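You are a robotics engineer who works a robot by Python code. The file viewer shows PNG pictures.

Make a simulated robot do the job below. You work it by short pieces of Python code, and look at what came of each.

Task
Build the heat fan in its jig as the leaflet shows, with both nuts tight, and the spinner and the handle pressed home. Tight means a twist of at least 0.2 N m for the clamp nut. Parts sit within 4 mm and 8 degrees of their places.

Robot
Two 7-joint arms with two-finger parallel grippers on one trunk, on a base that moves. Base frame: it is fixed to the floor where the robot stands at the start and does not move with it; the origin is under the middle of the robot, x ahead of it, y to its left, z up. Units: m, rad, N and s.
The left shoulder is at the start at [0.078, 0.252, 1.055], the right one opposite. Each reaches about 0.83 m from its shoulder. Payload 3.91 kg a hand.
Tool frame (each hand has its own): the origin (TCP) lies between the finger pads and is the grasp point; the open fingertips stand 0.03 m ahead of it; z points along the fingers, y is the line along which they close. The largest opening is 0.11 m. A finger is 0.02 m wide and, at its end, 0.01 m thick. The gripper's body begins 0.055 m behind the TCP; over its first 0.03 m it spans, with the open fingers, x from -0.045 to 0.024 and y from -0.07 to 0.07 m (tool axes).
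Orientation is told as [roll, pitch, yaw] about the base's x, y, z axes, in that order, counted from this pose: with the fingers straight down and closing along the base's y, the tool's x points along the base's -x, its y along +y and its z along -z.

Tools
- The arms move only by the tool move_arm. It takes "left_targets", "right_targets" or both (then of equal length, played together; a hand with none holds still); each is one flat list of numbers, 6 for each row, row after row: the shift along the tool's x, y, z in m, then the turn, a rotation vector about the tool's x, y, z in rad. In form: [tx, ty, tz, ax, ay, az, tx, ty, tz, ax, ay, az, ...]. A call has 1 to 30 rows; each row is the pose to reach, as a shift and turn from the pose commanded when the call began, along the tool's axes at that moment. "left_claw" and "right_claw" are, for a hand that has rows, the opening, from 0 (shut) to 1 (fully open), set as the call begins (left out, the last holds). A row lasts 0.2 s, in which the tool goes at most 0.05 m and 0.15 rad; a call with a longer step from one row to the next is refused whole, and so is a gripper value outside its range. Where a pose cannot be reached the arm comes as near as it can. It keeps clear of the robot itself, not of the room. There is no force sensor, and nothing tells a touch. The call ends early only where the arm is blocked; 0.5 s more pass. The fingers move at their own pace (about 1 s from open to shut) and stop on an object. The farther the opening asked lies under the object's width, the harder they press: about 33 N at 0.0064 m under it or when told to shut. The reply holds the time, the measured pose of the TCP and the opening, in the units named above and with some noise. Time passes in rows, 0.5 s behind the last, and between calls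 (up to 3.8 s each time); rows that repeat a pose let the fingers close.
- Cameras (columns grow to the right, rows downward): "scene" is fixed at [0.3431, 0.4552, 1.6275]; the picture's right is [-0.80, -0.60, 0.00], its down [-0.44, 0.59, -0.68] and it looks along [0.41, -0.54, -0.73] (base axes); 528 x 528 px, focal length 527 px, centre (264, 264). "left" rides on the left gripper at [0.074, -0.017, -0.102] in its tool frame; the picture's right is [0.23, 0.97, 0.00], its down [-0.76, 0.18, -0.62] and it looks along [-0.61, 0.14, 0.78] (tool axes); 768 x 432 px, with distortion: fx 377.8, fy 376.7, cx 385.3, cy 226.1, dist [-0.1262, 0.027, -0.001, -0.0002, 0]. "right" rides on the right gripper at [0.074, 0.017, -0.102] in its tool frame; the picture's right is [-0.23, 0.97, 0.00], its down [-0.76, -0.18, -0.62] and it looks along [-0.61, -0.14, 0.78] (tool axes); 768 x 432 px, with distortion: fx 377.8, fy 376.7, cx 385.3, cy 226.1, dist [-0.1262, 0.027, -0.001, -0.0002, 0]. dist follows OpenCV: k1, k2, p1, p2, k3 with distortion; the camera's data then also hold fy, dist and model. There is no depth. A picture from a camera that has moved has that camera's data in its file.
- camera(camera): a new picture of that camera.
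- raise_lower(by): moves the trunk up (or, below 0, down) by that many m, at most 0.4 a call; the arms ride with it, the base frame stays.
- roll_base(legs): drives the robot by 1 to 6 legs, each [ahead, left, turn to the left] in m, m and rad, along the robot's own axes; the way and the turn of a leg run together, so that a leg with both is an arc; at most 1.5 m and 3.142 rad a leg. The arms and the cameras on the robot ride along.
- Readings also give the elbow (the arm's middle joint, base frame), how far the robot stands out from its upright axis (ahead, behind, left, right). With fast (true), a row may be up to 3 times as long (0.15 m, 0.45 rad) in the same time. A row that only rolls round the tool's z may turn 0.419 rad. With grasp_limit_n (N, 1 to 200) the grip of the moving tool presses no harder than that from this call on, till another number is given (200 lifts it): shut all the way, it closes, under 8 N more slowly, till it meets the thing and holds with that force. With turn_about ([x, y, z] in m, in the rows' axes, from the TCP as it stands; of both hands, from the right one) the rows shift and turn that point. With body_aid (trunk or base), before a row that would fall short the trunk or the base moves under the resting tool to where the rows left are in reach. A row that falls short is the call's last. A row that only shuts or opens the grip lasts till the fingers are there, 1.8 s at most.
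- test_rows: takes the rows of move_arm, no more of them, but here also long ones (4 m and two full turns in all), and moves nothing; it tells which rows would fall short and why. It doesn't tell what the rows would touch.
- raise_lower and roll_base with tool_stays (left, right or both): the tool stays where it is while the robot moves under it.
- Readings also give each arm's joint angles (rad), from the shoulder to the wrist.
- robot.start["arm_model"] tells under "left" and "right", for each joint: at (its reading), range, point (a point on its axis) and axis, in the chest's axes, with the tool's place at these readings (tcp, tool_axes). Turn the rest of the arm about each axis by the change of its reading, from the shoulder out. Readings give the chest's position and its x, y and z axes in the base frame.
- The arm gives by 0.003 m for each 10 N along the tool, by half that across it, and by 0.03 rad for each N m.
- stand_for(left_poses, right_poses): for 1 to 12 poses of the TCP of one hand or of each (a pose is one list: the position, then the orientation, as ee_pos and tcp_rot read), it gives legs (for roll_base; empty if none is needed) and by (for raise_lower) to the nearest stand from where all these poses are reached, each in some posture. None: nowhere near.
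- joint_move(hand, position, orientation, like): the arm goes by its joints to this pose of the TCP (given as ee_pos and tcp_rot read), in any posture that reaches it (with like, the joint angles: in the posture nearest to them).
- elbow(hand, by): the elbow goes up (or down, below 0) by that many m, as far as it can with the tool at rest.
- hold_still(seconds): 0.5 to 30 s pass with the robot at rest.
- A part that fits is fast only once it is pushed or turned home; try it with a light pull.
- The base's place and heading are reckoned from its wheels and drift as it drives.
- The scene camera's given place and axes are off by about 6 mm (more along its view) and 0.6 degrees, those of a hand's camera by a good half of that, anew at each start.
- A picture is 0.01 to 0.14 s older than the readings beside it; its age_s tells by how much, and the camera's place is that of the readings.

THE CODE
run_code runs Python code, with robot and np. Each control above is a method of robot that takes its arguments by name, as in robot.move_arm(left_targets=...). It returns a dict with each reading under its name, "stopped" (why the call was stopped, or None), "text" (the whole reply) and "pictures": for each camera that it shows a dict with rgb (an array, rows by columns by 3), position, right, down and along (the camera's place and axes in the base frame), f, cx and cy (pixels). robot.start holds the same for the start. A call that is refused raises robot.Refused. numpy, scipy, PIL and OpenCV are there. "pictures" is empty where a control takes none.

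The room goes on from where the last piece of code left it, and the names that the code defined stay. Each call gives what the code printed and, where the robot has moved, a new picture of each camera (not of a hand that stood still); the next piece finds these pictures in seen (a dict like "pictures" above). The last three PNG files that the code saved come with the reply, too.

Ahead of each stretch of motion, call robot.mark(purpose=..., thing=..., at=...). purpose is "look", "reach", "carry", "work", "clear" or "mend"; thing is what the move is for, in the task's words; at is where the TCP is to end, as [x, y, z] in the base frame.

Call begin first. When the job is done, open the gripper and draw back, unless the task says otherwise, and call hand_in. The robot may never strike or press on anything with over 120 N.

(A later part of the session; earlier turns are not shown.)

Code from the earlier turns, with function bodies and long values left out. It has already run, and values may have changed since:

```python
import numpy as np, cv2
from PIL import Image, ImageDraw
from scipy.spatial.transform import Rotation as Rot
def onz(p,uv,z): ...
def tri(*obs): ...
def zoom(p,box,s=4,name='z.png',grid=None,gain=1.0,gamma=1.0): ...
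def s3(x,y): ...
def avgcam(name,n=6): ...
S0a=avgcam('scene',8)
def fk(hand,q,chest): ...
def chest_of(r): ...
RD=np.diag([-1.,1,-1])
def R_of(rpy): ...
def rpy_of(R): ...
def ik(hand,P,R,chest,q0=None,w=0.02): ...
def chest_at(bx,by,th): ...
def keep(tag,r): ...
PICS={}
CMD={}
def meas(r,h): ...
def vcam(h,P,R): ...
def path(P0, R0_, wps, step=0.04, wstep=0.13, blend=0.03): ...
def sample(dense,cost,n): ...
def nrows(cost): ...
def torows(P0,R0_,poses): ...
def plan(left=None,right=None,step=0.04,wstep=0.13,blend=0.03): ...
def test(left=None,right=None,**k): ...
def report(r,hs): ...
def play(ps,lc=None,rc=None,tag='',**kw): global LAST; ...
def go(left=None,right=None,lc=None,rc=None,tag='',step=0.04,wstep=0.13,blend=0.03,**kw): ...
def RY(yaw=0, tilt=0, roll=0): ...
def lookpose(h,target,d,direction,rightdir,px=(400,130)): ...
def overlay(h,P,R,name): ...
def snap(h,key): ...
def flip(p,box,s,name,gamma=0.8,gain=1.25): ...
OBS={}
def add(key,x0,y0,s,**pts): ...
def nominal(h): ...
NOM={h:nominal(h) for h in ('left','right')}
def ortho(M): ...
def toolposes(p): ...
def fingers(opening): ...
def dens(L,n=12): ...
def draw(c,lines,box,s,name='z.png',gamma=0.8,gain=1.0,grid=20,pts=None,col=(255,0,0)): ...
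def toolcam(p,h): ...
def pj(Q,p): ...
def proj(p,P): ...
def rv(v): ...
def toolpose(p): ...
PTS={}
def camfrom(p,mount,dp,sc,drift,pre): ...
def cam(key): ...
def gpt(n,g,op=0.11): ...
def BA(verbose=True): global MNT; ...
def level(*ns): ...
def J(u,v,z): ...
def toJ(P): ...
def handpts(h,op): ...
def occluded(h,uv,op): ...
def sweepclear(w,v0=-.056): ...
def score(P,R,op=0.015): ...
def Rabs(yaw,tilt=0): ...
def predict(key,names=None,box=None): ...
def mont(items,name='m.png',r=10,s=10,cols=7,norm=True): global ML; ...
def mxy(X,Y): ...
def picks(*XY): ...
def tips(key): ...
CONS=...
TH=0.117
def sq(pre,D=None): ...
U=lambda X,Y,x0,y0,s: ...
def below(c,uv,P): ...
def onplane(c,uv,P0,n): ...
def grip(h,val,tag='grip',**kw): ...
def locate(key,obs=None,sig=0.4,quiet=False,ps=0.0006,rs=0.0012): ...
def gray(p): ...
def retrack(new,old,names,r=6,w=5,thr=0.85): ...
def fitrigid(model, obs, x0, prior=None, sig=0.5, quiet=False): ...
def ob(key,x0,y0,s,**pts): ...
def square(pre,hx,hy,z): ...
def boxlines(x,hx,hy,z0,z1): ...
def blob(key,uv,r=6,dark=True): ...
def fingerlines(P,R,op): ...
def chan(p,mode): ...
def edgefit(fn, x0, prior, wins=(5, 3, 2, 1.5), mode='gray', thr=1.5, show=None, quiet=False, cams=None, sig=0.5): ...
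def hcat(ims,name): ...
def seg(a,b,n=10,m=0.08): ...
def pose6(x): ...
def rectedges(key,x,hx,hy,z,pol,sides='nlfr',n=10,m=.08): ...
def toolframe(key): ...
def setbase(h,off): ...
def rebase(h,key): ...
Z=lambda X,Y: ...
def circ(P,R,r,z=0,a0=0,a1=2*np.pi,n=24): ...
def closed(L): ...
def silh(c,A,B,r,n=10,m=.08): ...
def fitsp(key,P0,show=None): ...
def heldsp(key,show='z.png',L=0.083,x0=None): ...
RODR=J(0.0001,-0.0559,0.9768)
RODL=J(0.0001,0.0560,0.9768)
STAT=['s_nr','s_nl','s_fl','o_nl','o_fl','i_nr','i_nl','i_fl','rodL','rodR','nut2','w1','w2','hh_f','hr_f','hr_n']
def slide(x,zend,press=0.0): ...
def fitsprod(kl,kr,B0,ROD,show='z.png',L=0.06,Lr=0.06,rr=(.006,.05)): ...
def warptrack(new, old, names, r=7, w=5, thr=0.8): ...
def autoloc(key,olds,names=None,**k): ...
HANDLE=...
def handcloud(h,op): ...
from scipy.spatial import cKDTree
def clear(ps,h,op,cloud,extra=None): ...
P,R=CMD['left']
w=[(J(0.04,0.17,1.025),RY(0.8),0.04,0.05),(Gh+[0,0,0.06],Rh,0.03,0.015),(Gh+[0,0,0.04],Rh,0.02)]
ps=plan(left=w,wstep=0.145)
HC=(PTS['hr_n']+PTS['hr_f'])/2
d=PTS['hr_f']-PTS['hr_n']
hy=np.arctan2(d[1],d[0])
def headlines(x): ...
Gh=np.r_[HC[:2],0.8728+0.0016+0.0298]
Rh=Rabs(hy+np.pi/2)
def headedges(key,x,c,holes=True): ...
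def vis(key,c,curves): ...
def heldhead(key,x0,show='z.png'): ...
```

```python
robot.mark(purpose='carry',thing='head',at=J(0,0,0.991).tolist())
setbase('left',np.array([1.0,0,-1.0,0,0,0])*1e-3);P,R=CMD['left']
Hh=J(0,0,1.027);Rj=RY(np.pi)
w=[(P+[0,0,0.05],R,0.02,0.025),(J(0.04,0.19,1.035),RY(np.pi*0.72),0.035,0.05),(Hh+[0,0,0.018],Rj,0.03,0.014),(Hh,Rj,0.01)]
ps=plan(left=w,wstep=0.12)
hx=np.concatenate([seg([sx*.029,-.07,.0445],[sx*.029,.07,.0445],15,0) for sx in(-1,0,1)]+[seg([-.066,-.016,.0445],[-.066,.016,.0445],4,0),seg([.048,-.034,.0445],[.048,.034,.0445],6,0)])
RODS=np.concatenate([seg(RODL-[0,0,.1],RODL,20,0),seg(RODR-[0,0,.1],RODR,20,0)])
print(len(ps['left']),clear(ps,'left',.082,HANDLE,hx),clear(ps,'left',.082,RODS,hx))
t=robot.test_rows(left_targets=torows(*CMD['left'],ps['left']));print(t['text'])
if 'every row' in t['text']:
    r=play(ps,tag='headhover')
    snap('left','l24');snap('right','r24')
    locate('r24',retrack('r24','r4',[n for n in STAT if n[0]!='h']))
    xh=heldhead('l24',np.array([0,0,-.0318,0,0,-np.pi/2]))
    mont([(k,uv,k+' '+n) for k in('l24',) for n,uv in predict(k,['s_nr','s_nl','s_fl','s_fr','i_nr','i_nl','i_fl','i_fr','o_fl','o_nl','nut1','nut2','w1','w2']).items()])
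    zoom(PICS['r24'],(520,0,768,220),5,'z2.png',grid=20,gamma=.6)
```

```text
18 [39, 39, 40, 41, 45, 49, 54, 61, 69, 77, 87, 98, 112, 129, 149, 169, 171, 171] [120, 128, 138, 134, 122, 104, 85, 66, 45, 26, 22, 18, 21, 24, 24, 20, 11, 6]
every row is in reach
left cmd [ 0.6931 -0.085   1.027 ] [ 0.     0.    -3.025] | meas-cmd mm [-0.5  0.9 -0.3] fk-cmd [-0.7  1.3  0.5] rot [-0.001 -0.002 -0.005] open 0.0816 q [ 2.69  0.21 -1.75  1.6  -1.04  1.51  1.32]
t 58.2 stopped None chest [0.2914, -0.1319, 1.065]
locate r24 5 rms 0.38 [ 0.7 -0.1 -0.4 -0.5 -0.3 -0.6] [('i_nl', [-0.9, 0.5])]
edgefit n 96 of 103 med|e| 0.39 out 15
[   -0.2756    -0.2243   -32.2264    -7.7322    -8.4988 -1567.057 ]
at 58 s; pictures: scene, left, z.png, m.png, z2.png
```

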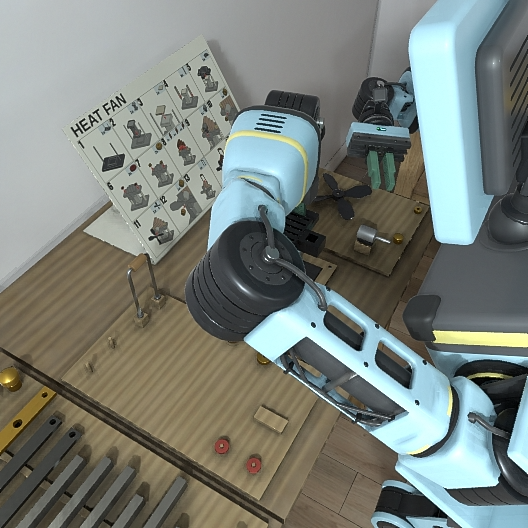

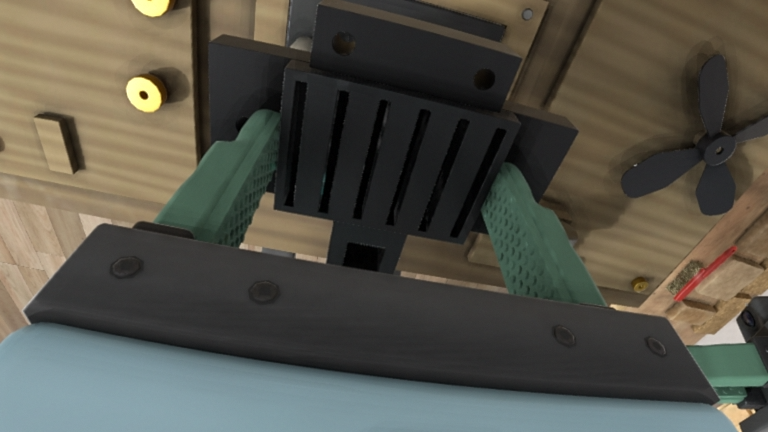

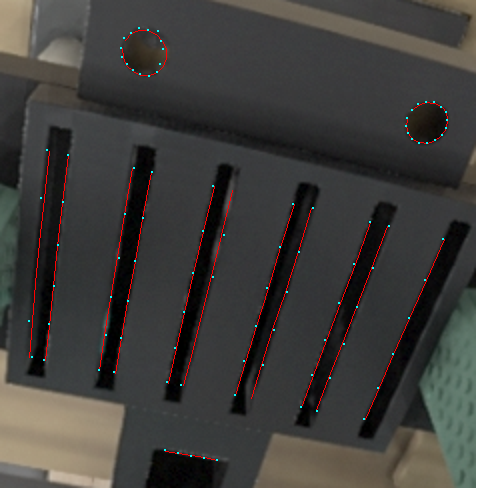

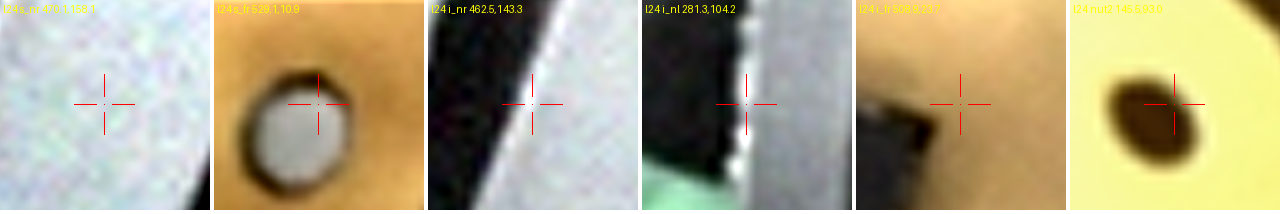

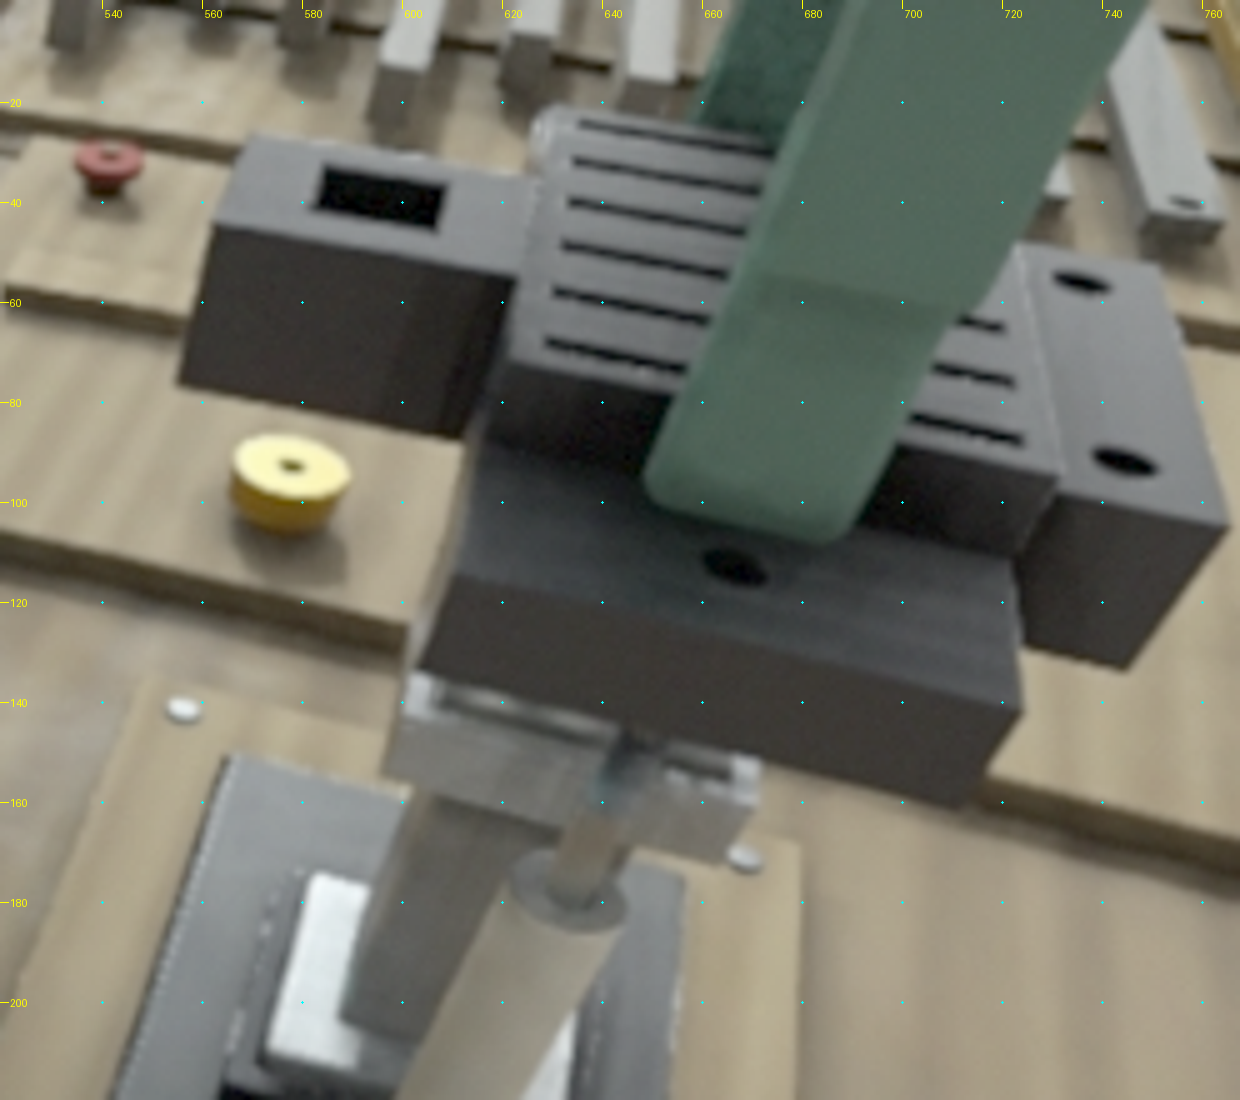

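```python
picks((297,133),(939,121),(1152,121))
def tile(specs,name='z.png',gamma=.6):
    global TL_; TL_=[];ims=[];X=0
    for key,box,s in specs:
        p=S0a if key=='s0' else PICS[key]
        im=zoom(p,box,s,None,grid=20,gamma=gamma);ImageDraw.Draw(im).text((2,im.height-12),key,fill=(255,255,255));ims.append(im);TL_.append((key,box,s,X,im.width));X+=im.width+4
    hcat(ims,name);return TL_
def tp(T,X,Y):
    for key,box,s,X0,w in T:
        if X0<=X<X0+w: return key,np.array(U(X-X0,Y,box[0],box[1],s))
T1=tile([('l24',(690,120,750,180),7),('r1',(285,105,340,165),7),('l1',(35,50,90,110),7),('s0',(322,178,352,210),13)],'z.png',.5)
T2=tile([('l24',(622,268,660,302),9),('s0',(385,198,430,250),9),('l24',(495,0,560,45),8),('l24',(125,0,185,25),6)],'z2.png')
```

```text
at 58 s; pictures: z.png, z2.png
```

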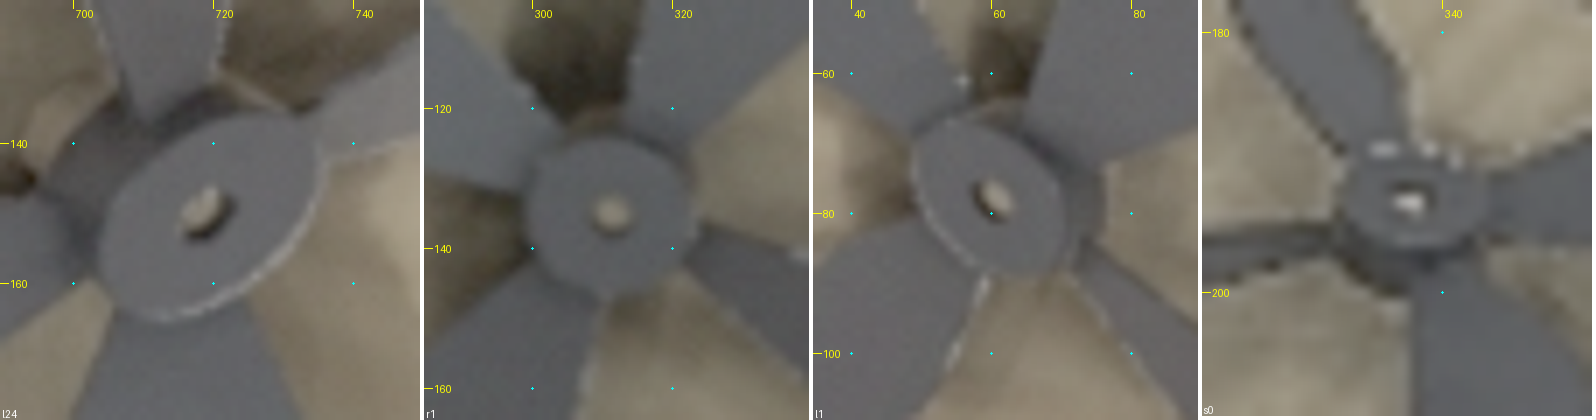

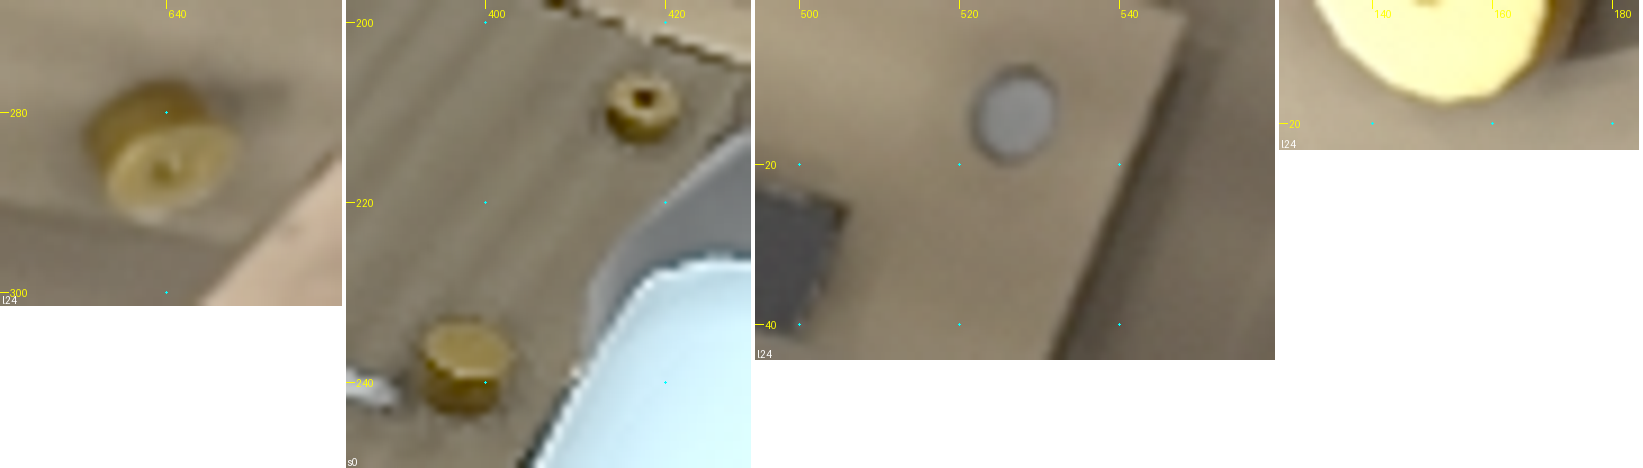

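```python
def tadd(T,n,*XY):
    for X,Y in XY: k,uv=tp(T,X,Y);OBS.setdefault(k,{})[n]=uv
tadd(T1,'fan',(211,217),(610,214),(990,198),(1413,198));tadd(T2,'collar',(171,168),(644,98));tadd(T2,'o_fr',(1190,16))
CONS.append(level('o_fr','o_fl'))
sd=BA()
print('fan',PTS['fan'],'collar',PTS['collar']);print('rods',toJ(PTS['rodL'])*1e3,toJ(PTS['rodR'])*1e3)
locate('r24',{n:v for n,v in retrack('r24','r4',['s_nr','s_nl','s_fl','o_fl','o_nl','i_nr','nut2','w2','i_fl'],thr=0.8).items()})
MH={'hr_n':[-56.05,0,0],'hr_f':[56.05,0,0],'hh_n':[-24,-39,6.3],'hh_f':[24,-39,6.3],'k_nr':[-8.3,39.9,10.2],'k_nl':[-8.3,56.2,10.2],'k_fr':[8.3,39.9,10.2],'k_fl':[8.3,56.2,10.2],'b_nr':[-40.9,-28.8,10.7],'b_nl':[-40.9,28.7,10.7],'b_fr':[40.9,-28.8,10.7],'b_fl':[40.9,28.7,10.7],'e_nr':[-70,-28.7,0],'e_nl':[-70,28.7,0],'e_fr':[70,-28.7,0],'e_fl':[70,28.7,0]}
for i,s in enumerate((-35,-21,-7,7,21,35)): MH[f'a{i+1}r']=[s,-25.3,10.7];MH[f'a{i+1}l']=[s,25.4,10.7]
MH={k:np.array(v)*1e-3 for k,v in MH.items()}
o=ob('r24',520,0,5,hr_n=(735,568),hh_n=(1125,462),hh_f=(1082,282),k_nl=(309,210),k_nr=(438,231),k_fr=(449,185),k_fl=(321,165),a1l=(545,342),a1r=(1024,441),a6l=(578,123),a2l=(552,291),a2r=(1015,382),b_nr=(1059,476),e_nr=(1024,711))
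c=cam('l24');P,R=pose6(xh);Pw=c['P']+c['R']@RD@P;Rw=c['R']@RD@R;x0=np.r_[Pw,Rot.from_matrix(Rw).as_euler('xyz')]
print('from left only',toJ(Pw)*1e3,x0[3:]-[0,0,TH+np.pi/2])
o+=[('l24',n,proj(c,Pw+Rw@MH[n])[0]) for n in('hh_n','hh_f','a1l','a1r','a6l','a6r','k_nr','k_fr','a3l','a4r')]
xw=fitrigid(MH,o,x0,[.003,.003,.003,.02,.02,.02])
P,R=pose6(xw)
for n in('hr_n','hr_f'):print(n,toJ(P+R@(MH[n]-[0,0,.0125]))*1e3)
print('tool',toJ(c['P'])*1e3,rpy_of(c['R']),'head in tool',RD@c['R'].T@(P-c['P'])*1e3)
cr=cam('r24');draw(cr,headlines(xw)+silh(cr,RODR-[0,0,.03],RODR,.003),(540,10,768,200),6,gamma=.6)
```

```text
left [-5.4 -0.2  0.2 -0.3  1.9 -5.7] +- [0.2 0.1 0.5 0.7 1.  0.8]
right [-0.9 -2.9 -0.6  5.4  2.3  0.2] +- [0.3 0.1 0.5 0.7 1.1 0.9]
scene [-5.2  2.4 -5.6  3.9  3.4 -9.9] +- [2.2 1.5 2.2 1.9 2.8 1.3]
drift [-1.8  0.3  2.9] +- [0.7 1.3 1.9]
g [  9.6   0.8  29.7  23.   25.4  46.2 -64.2  23.1 -64.3] +- [0.1 0.1 0.4 0.3 0.2 0.3 0.5 0.3 0.5]
l1 rms 0.25 [] [ 0.3  0.   0.5  0.4 -0.5 -0.3]
r1 rms 0.27 [] [ 0.2  0.3  0.2  0.3 -0.2 -0.4]
s0 rms 0.29 [('k_fl', [-0.4, 1.2])] 
l0 rms 0.31 [] [-0.2 -0.2 -0.1 -0.2  0.5 -0.1]
r0 rms 0.41 [] [ 0.2  0.2  0.1  0.3 -0.1 -0.1]
l4 rms 0.19 [] [-0.1 -0.2  0.2 -0.3  0.3  0.4]
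r4 rms 0.36 [('b_fr', [1.2, -0.4])] [-0.   0.  -0.3 -0.1  0.1 -0. ]
l6 rms 0.31 [] [-0.5 -0.1  0.   0.2  0.3 -0.4]
l8 rms 0.19 [] [-0.2  0.4  0.4 -0.3 -0.2  0.2]
l16 rms 0.17 [] [-0.   0.2 -0.3  0.1 -0.1 -0.5]
l22 rms 0.28 [] [-0.3 -0.2 -0.3 -0.1 -0.1  0.3]
l24 rms 0.22 [] [ 0.8 -0.6 -0.4 -0.5 -0.4  0.3]
gleft rms 0.3 [] 
gright rms 0.26 [] 
fan [ 0.7373 -0.3468  0.8831] collar [ 0.5809 -0.4204  0.8674]
rods [ -0.0273  56.0787 976.8953] [ -0.153  -55.8464 976.9337]
locate r24 5 rms 0.18 [ 0.6 -0.1 -0.3 -0.5 -0.4 -0.1] []
from left only [  0.8852   0.9986 994.2914] [-0.0093 -0.0068 -0.0006]
fit rms 0.37 [] J [  0.89   0.95 994.3 ] tilt [-0.006   0.0016] yaw-TH 1.5706
hr_n [  0.9511 -55.1182 981.8927]
hr_f [  0.9694  56.9817 981.7168]
tool [   0.5585    0.8304 1026.5177] [ 0.0017  0.0016 -3.029 ] head in tool [ -0.2763  -0.1771 -32.2134]
at 58 s; pictures: z.png
```

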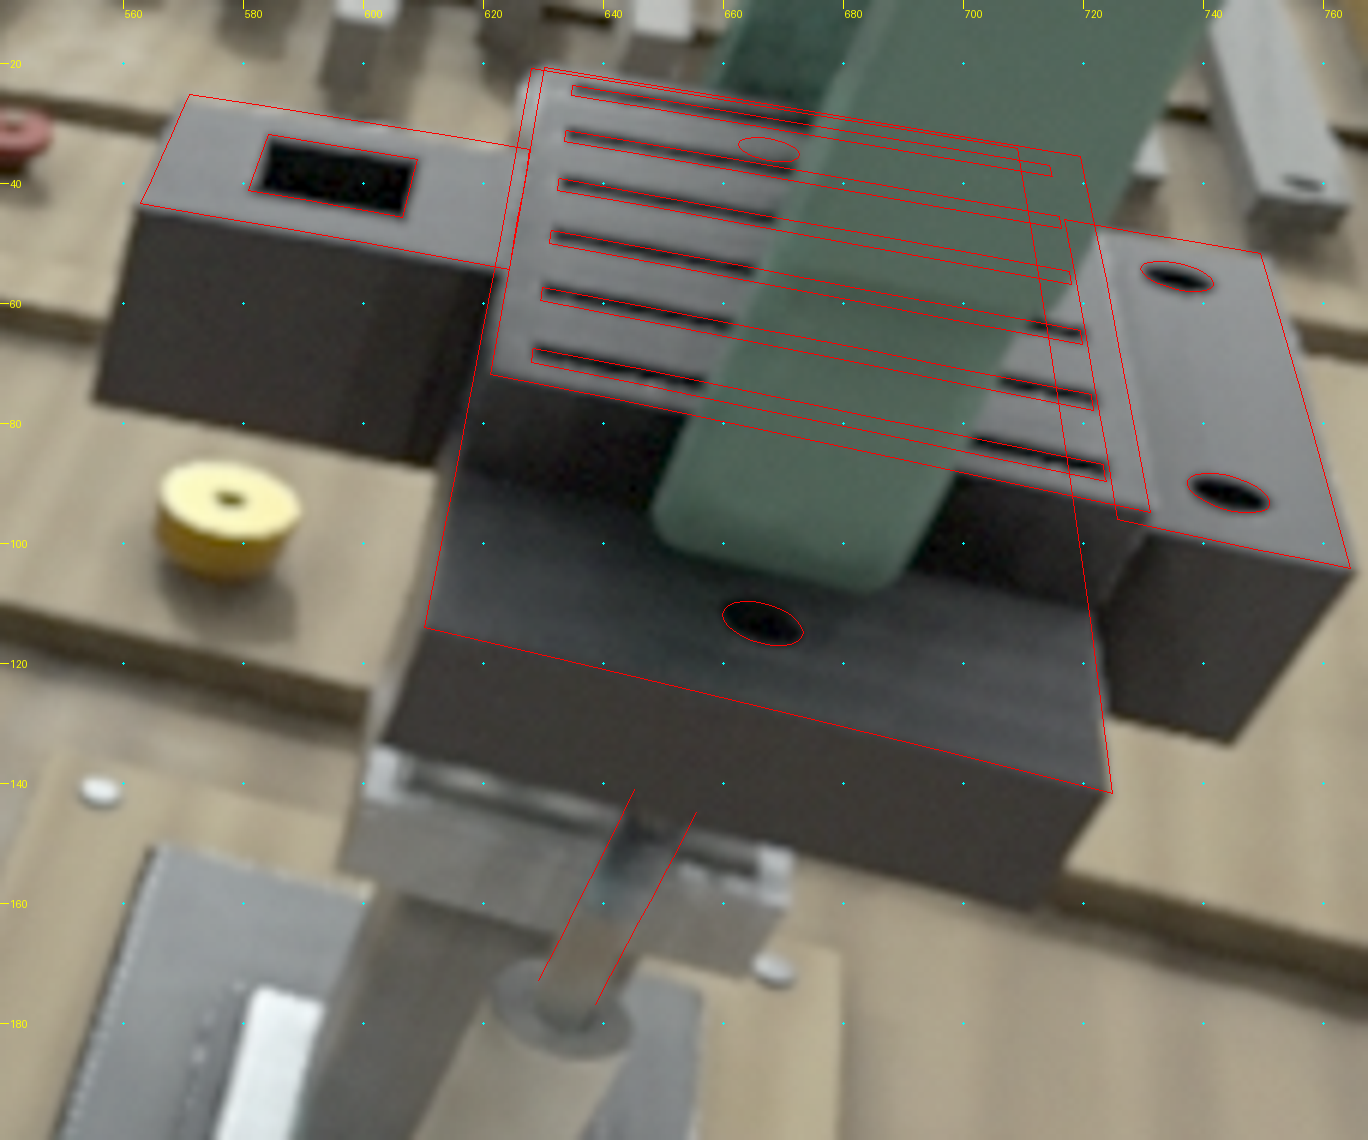

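```python
print('thickness',P[2]-below(cr,U(1035,910,540,10,6),P+R@MH['e_nr']))
P0,R0_=CMD['left'];d=J(-0.0001,0.0001,0)-np.r_[P[:2],0]
Rr=rv(np.cross(R[:,2],[0,0,1])*0.7);P1=P+d+Rr@(P0-P);R1=Rr@R0_
r=go(left=[(P1-[0,0,.001],R1,.003,0),(P1-[0,0,.010],R1,.004,0),(P1-[0,0,.030],R1,.010,0),(P1-[0,0,.0355],R1,.004,0)],tag='headseat')
snap('left','l25');snap('right','r25')
locate('r25',retrack('r25','r4',['s_nr','s_nl','o_nl','i_nr','nut2','w2','w1'],thr=0.8))
HEAD=np.r_[J(0,0,0.959),0,0,TH+np.pi/2]
cr=cam('r25');draw(cr,headlines(HEAD),(530,50,768,220),6,gamma=.6)
```

```text
thickness 0.012592325962670348
left cmd [ 0.6924 -0.086   0.9915] [-0.001 -0.004 -3.025] | meas-cmd mm [ 0.4  0.1 16.3] fk-cmd [-1.3 -0.  15.3] rot [-0.002 -0.019 -0.002] open 0.0814 q [ 2.66  0.21 -1.77  1.63 -1.08  1.47  1.34]
t 60.0 stopped None chest [0.2888, -0.1328, 1.064]
locate r25 5 rms 0.14 [ 1.   0.2 -0.3 -0.6 -0.5 -1. ] []
at 60 s; pictures: scene, left, z.png
```

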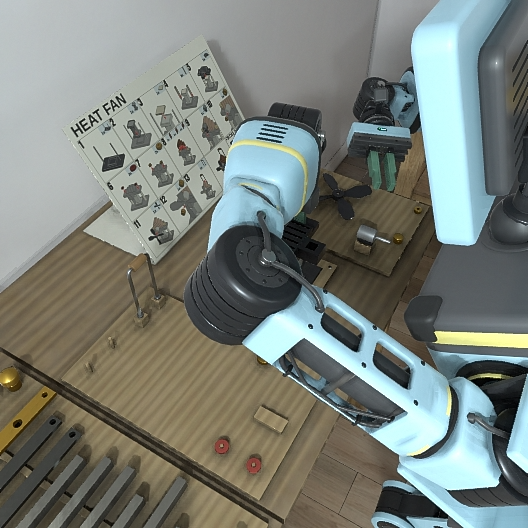

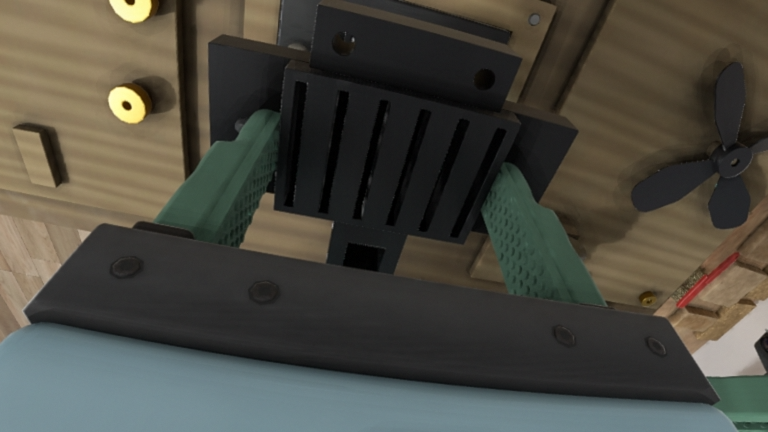

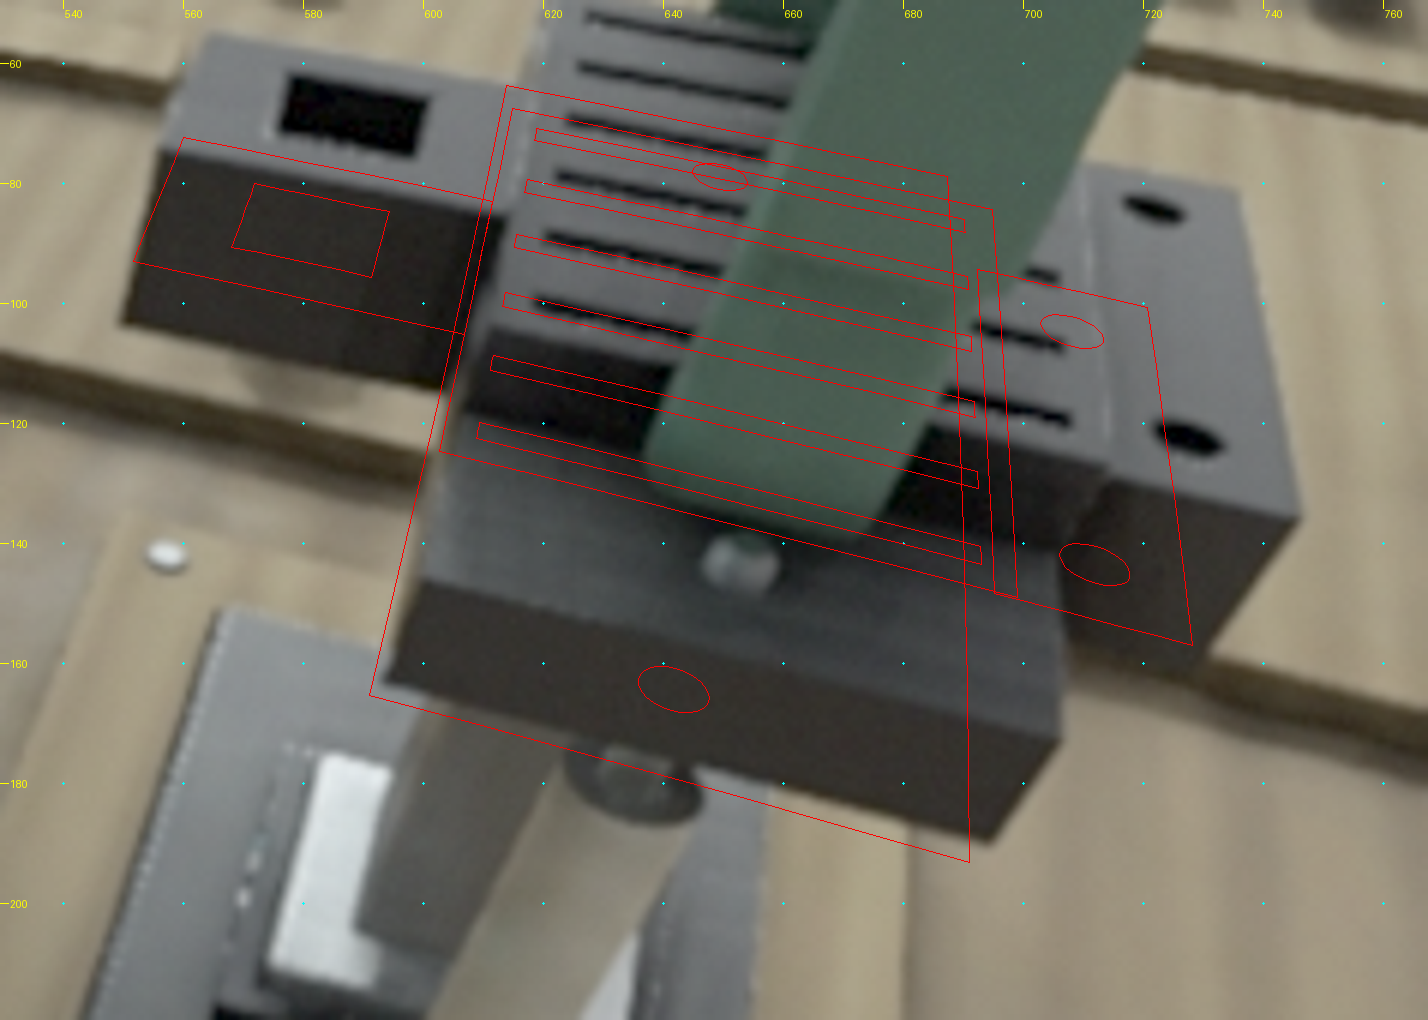

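```python
robot.mark(purpose='mend',thing='head',at=J(0.145,0,0.897).tolist())
e1=onz(cr,U(60,367,530,50,6),0.8603);print('table z',below(cr,U(55,407,530,50,6),e1),toJ(e1))
c4=cam('l4');e2=onz(c4,U(1322,560,0,0,7),0.8592);print(toJ(e2),[toJ(onplane(c4,U(1362,545,0,0,7),e2,np.array([-np.sin(TH),np.cos(TH),0])))])
P,R=CMD['left']
r=go(left=[(P+[0,0,0.016],R,0.008,0),(P+[0,0,0.030],R,0.006,0),(P+[0,0,0.044],R,0.012,0)],tag='headup')
snap('left','l26');snap('right','r26')
xh=heldhead('l26',np.array([0,0,-.0322,0,0,-np.pi/2]),None)
locate('r26',retrack('r26','r4',STAT[:-3],thr=0.8))
cr=cam('r26');draw(cr,silh(cr,RODR-[0,0,.03],RODR,.003)+boxlines(np.r_[J(0,0,.945),0,0,TH],.02,.02,0,0),(530,20,768,260),4,gamma=.6)
```

```text
table z 0.8513012513541078 [-0.086   0.1311  0.8603]
[-0.0119  0.0927  0.8592] [array([-0.0105,  0.0927,  0.8499])]
left cmd [ 0.6924 -0.086   1.0355] [-0.001 -0.004 -3.025] | meas-cmd mm [ 0.   0.5 -1.4] fk-cmd [-0.6 -0.8  0.1] rot [-0.     0.001 -0.003] open 0.0815 q [ 2.7   0.2  -1.74  1.58 -1.03  1.52  1.31]
t 61.8 stopped None chest [0.2909, -0.1335, 1.0657]
edgefit n 95 of 103 med|e| 0.4 out 8
[   -0.2568    -0.1488   -32.2556    -5.0499    -9.8302 -1567.5428]
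locate r26 6 rms 0.25 [ 0.1  0.1 -0.1 -0.4 -0.3  1.6] []
at 62 s; pictures: scene, left, z.png
```

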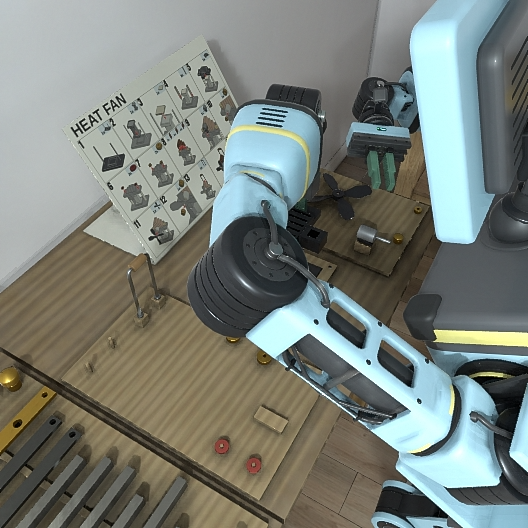

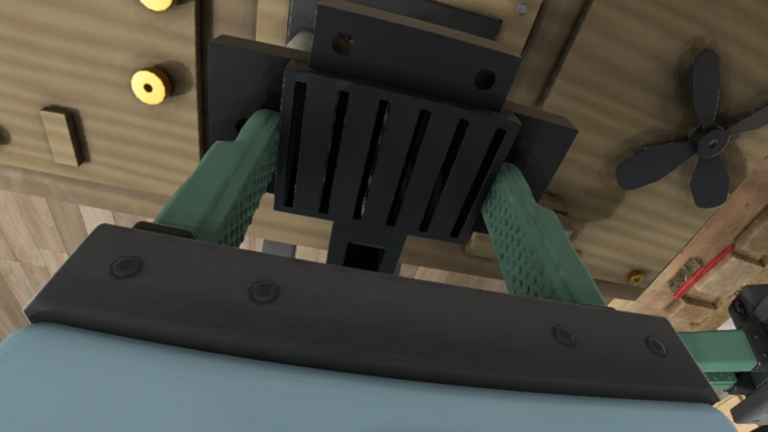

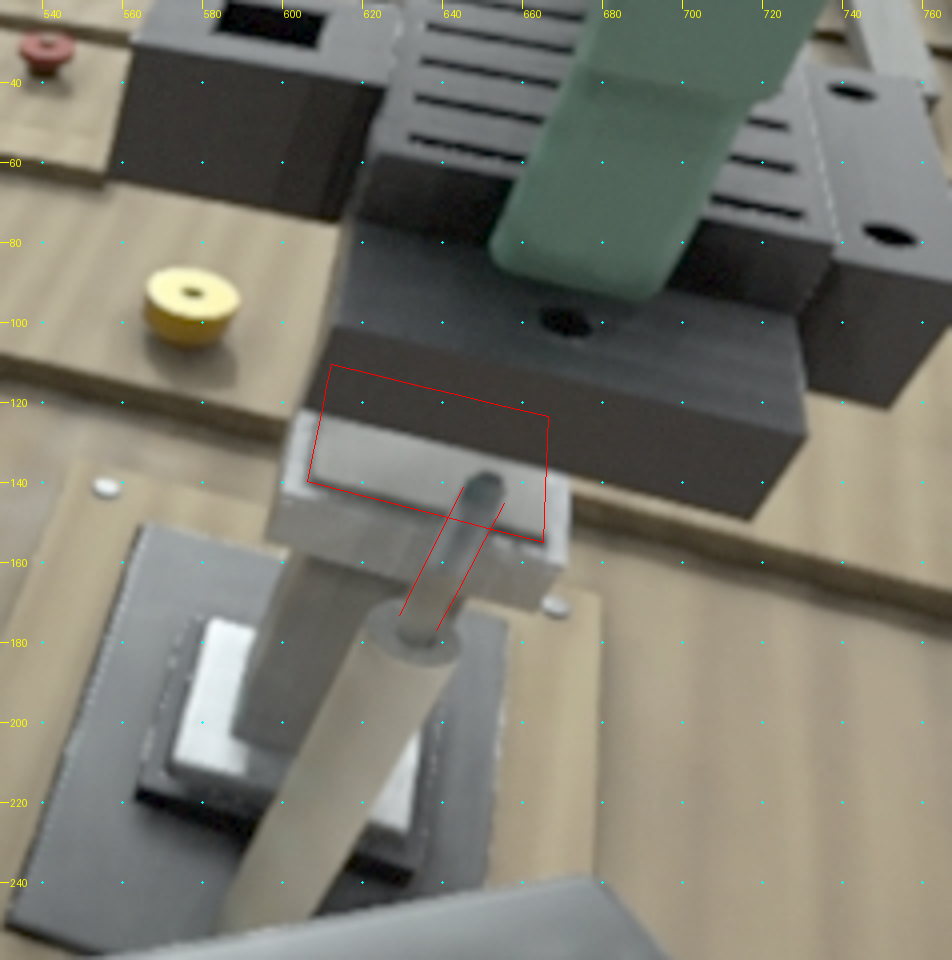

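```python
P,R=CMD['left'];Pt=J(0.148,0,0.8958)
w=[(J(0.148,0,1.03),RY(np.pi),0.04,0.045),(Pt+[0,0,0.012],RY(np.pi),0.035,0),(Pt,RY(np.pi),0.006)]
ps=plan(left=w);print([(toJ(P)*1e3).round().tolist() for P,R in ps['left']],clear(ps,'left',.082,RODS,hx),clear(ps,'left',.082,HANDLE,hx))
t=robot.test_rows(left_targets=torows(*CMD['left'],ps['left']));print(t['text'])
if 'every row' in t['text'] and min(clear(ps,'left',.082,RODS,hx))>6:
    r=play(ps,tag='headtable');snap('left','l27')
```

```text
[[22.0, -1.0, 1035.0], [61.0, -1.0, 1033.0], [99.0, -0.0, 1032.0], [135.0, -0.0, 1021.0], [148.0, -0.0, 990.0], [148.0, 0.0, 956.0], [148.0, 0.0, 922.0], [148.0, 0.0, 904.0], [148.0, 0.0, 899.0], [148.0, 0.0, 896.0]] [15, 34, 52, 79, 90, 91, 91, 92, 93, 94] [153, 124, 101, 89, 89, 89, 89, 88, 89, 89]
every row is in reach
left cmd [ 0.8401 -0.0677  0.8958] [ 0.     0.    -3.025] | meas-cmd mm [ 2.3 -0.3 -0.3] fk-cmd [1.4 0.2 0.3] rot [-0.002  0.005 -0.003] open 0.0815 q [ 2.34 -0.   -1.88  0.96 -1.22  1.44  0.9 ]
t 64.3 stopped None chest [0.2911, -0.1319, 1.0697]
at 64 s; pictures: scene, left
```

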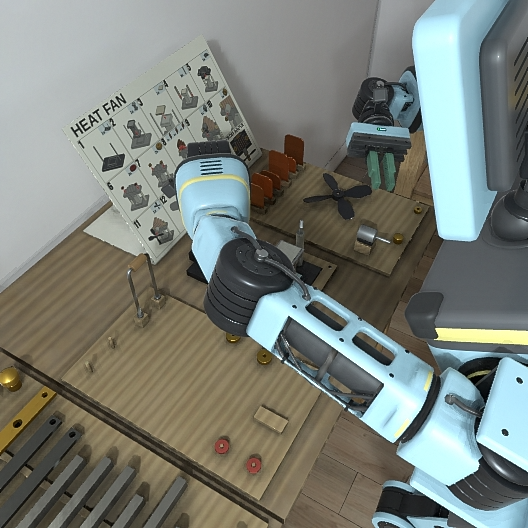

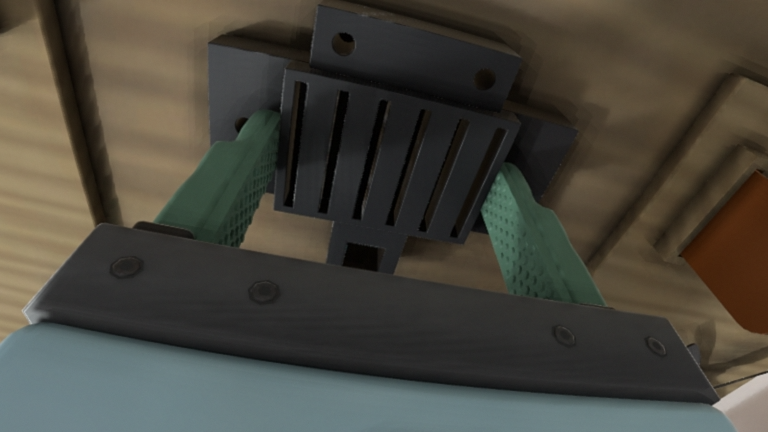

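```python
r=grip('left',0.84)
P,R=CMD['left'];eu=J(1,0,0)-J(0,0,0);ev=J(0,1,0)-J(0,0,0);ez=np.array([0,0,1.])
r=go(left=[(P-0.0182*eu-0.0006*ez,R)],step=0.012,tag='headshift')
snap('left','l28')
xh=heldhead('l28',np.array([-.018,0,-.032,0,0,-np.pi/2]))
```

```text
left cmd [ 0.8401 -0.0677  0.8958] [ 0.     0.    -3.025] | meas-cmd mm [ 0.3  1.  -0.2] fk-cmd [0.7 0.6 0.2] rot [-0.004  0.003  0.002] open 0.0926 q [ 2.34  0.   -1.88  0.97 -1.22  1.44  0.91]
t 64.8 stopped None chest [0.2908, -0.1319, 1.0698]
left cmd [ 0.822  -0.0698  0.8952] [ 0.     0.    -3.025] | meas-cmd mm [ 1.5 -1.5  0.9] fk-cmd [ 0.5 -0.4 -0.3] rot [-0.004  0.001  0.004] open 0.0926 q [ 2.36  0.04 -1.88  1.09 -1.23  1.41  0.99]
t 65.7 stopped None chest [0.2907, -0.132, 1.0697]
edgefit n 122 of 140 med|e| 0.38 out 9
[  -18.7165    -0.802    -31.7652     3.8926    -5.6302 -1574.9807]
at 66 s; pictures: scene, left, z.png
```

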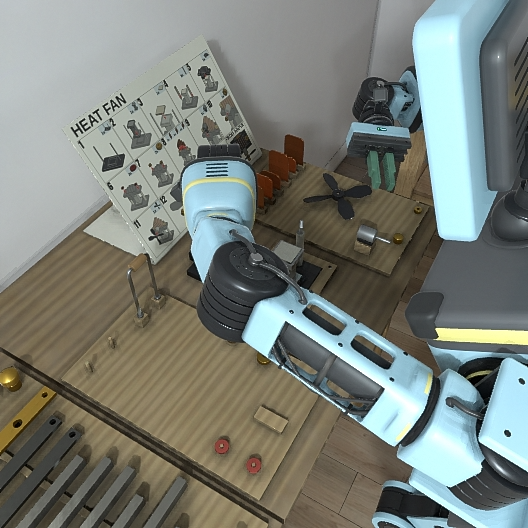

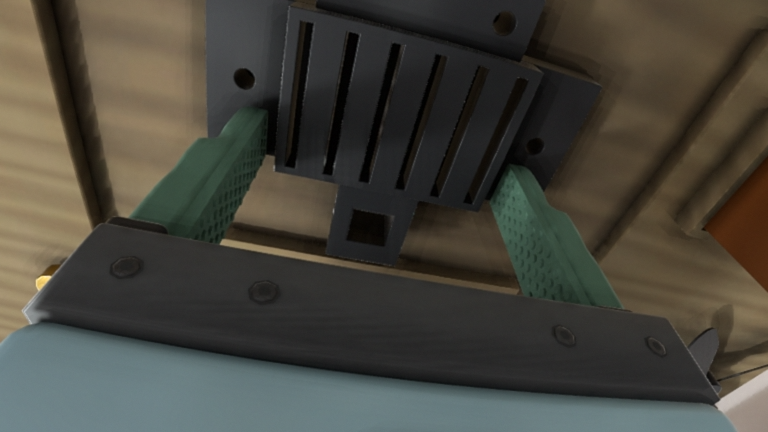

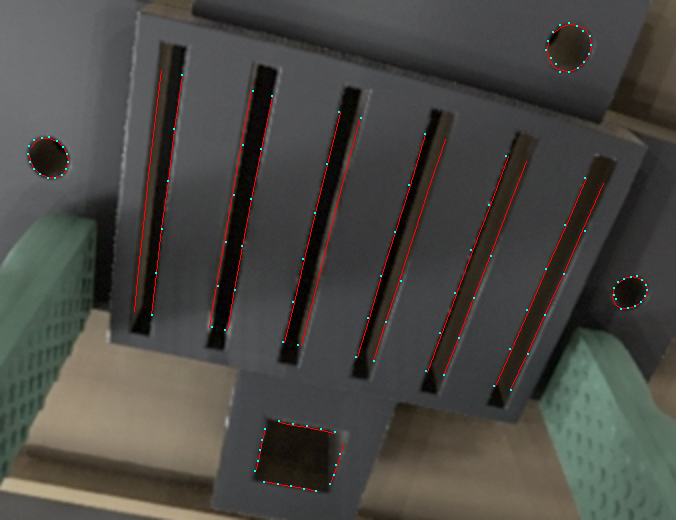

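```python
r=grip('left',0.0)
snap('left','l29');xh=heldhead('l29',xh,None)
robot.mark(purpose='carry',thing='head',at=J(-0.0188,0,0.991).tolist())
P,R=CMD['left'];Hh=J(-0.0001-0.0005,0.0001-0.0006,1.027)+xh[0]*eu+xh[1]*ev
w=[(np.r_[P[:2],1.04],RY(np.pi),0.035,0.04),(Hh+[0,0,0.013],RY(np.pi),0.035,0.01),(Hh,RY(np.pi),0.008)]
ps=plan(left=w);hx2=hx+[0.0187,0,0];print(clear(ps,'left',.082,RODS,hx2))
r=play(ps,tag='headhover2')
snap('left','l30');snap('right','r30')
locate('r30',retrack('r30','r4',['s_nr','s_nl','s_fl','o_fl','o_nl','i_nr','nut2','w2','i_fl'],thr=0.8))
autoloc('l30',['l24','l16','l6'],['s_fr','o_fr','i_fr','nut2','nut1','fan','collar','s_fl','o_fl'])
xh=heldhead('l30',xh,None)
def tool2world(key,x):
    c=cam(key);P,R=pose6(x);return np.r_[c['P']+c['R']@RD@P,Rot.from_matrix(c['R']@RD@R).as_euler('xyz')]
x0=tool2world('l30',xh);print(toJ(x0[:3])*1e3,x0[3:]-[0,0,TH+np.pi/2])
cr=cam('r30');c=cam('l30')
idx=vis('l30',c,headedges('l30',x0,c))
def fn(x):
    P,R=pose6(x);W=lambda p:P+R@(np.array(p)*1e-3);o=[headedges('l30',x,c)[i] for i in idx]
    o+=[('r30',circ(W(p),R,.0035,n=14)[::-1],-1) for p in([-56.05,0,0],[-24,-39,6.3],[24,-39,6.3])]
    o+=[('r30',seg(W(a),W(b),8),0) for a,b in(([-70,-28,0],[-70,28,0]),([-70,-28,-12.6],[-70,28,-12.6]),([-16,30,10.2],[-16,65,10.2]),([-34,-48,6.3],[-34,-30,6.3]),([-16,66,10],[-16,66,-12]),([-34,-48.3,6],[-34,-48.3,-12]))]
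    return o
xw=edgefit(fn,x0,[.002,.002,.002,.02,.02,.01],mode='log',wins=(3,2,1.5),show='z.png');print(toJ(xw[:3])*1e3,xw[3:]-[0,0,TH+np.pi/2])
```

```text
left cmd [ 0.822  -0.0698  0.8952] [ 0.     0.    -3.025] | meas-cmd mm [ 1.4 -1.6  0.7] fk-cmd [ 0.8 -0.2 -0.3] rot [-0.003  0.001  0.004] open 0.0814 q [ 2.36  0.04 -1.88  1.09 -1.23  1.41  0.99]
t 66.6 stopped None chest [0.2907, -0.132, 1.0697]
edgefit n 116 of 134 med|e| 0.33 out 9
[  -18.6833    -0.1331   -31.4684     1.8481    -3.4068 -1572.9206]
[84, 88, 91, 90, 77, 54, 42, 20, 18, 9, 6]
left cmd [ 0.674  -0.0879  1.027 ] [ 0.     0.    -3.025] | meas-cmd mm [-0.8  2.5  1. ] fk-cmd [-0.   0.  -0.6] rot [-0.004  0.005  0.004] open 0.0815 q [ 2.66  0.23 -1.72  1.67 -1.06  1.5   1.39]
t 69.1 stopped None chest [0.291, -0.1339, 1.0696]
locate r30 5 rms 0.17 [ 0.3  0.5  0.  -0.2 -0.4  0.3] []
l30 ['nut2', 'fan', 'collar']
locate l30 3 rms 0.16 [ 0.2 -0.  -0.5 -0.3 -0.  -0.6] []
edgefit n 123 of 134 med|e| 0.37 out 13
[  -18.8881    -0.1099   -31.0796    -3.3876    -5.7102 -1571.7154]
[ -0.692    1.0437 995.6703] [ 0.0008 -0.0032  0.002 ]
edgefit n 210 of 224 med|e| 0.48 out 25
[ -0.7103   1.0228 995.559 ] [0.0029 0.0006 0.0031]
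at 69 s; pictures: scene, left, z.png
```

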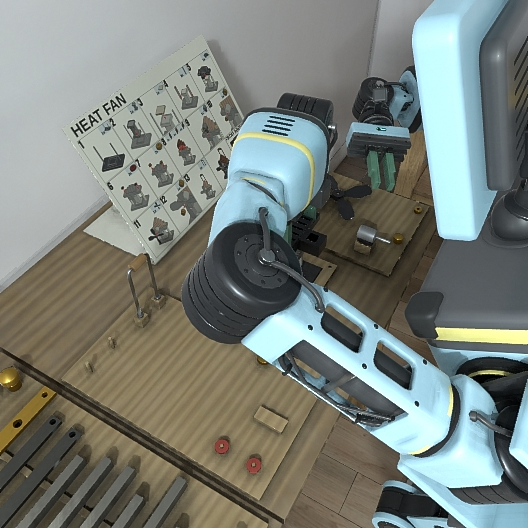

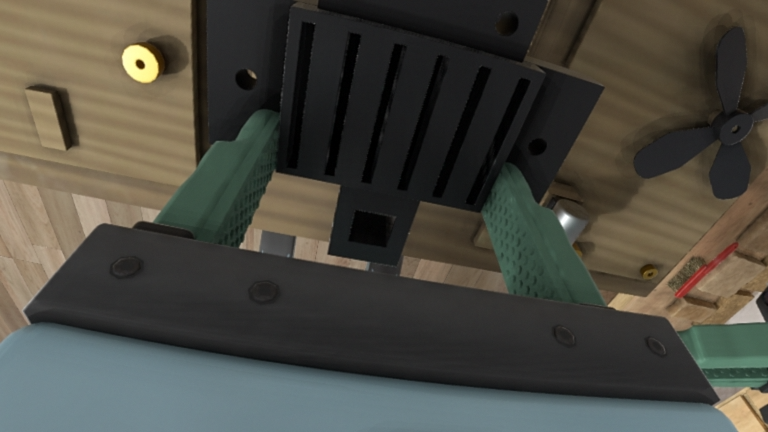

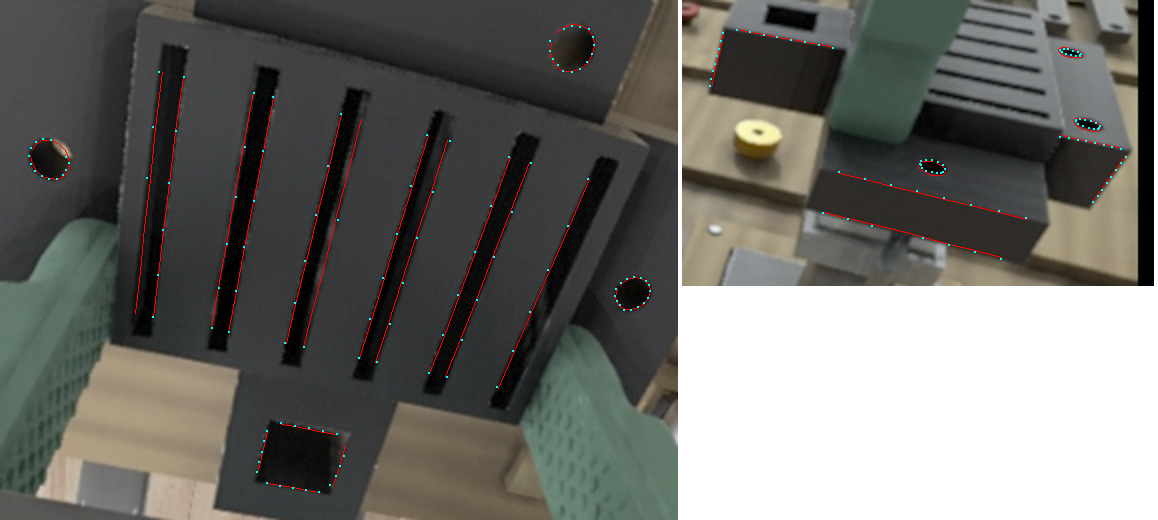

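```python
P,R=pose6(xw);P0,R0_=CMD['left'];d=J(-0.0001,0.0001,0)-np.r_[P[:2],0]
Rr=rv([0,0,-0.0025]);P1=P+d+Rr@(P0-P);R1=Rr@R0_
r=go(left=[(P1-[0,0,.001],R1,.003,0),(P1-[0,0,.011],R1,.004,0),(P1-[0,0,.026],R1,.008,0)],tag='headseat2')
lag=(r['left_ee_pos'][2]+fk('left',r['left_joint angles'],chest_of(r))[0][2])/2-CMD['left'][0][2]
if lag<0.0025:
    r=go(left=[(P1-[0,0,.0368],R1,.005,0)],tag='headseat3')
snap('left','l31');snap('right','r31')
locate('r31',retrack('r31','r4',['s_nr','s_nl','o_nl','i_nr','nut2','w2','w1'],thr=0.8))
cr=cam('r31');draw(cr,headlines(HEAD),(530,50,768,220),6,gamma=.6)
```

```text
left cmd [ 0.6747 -0.0887  1.001 ] [ 0.     0.    -3.027] | meas-cmd mm [-0.1  2.2  3.2] fk-cmd [-0.7  0.3  4.1] rot [-0.007 -0.004  0.007] open 0.0817 q [ 2.65  0.22 -1.75  1.7  -1.08  1.45  1.4 ]
t 70.6 stopped None chest [0.29, -0.1324, 1.0678]
locate r31 5 rms 0.25 [ 0.2  0.4 -0.  -0.5 -0.4  0.9] []
at 71 s; pictures: scene, left, z.png
```

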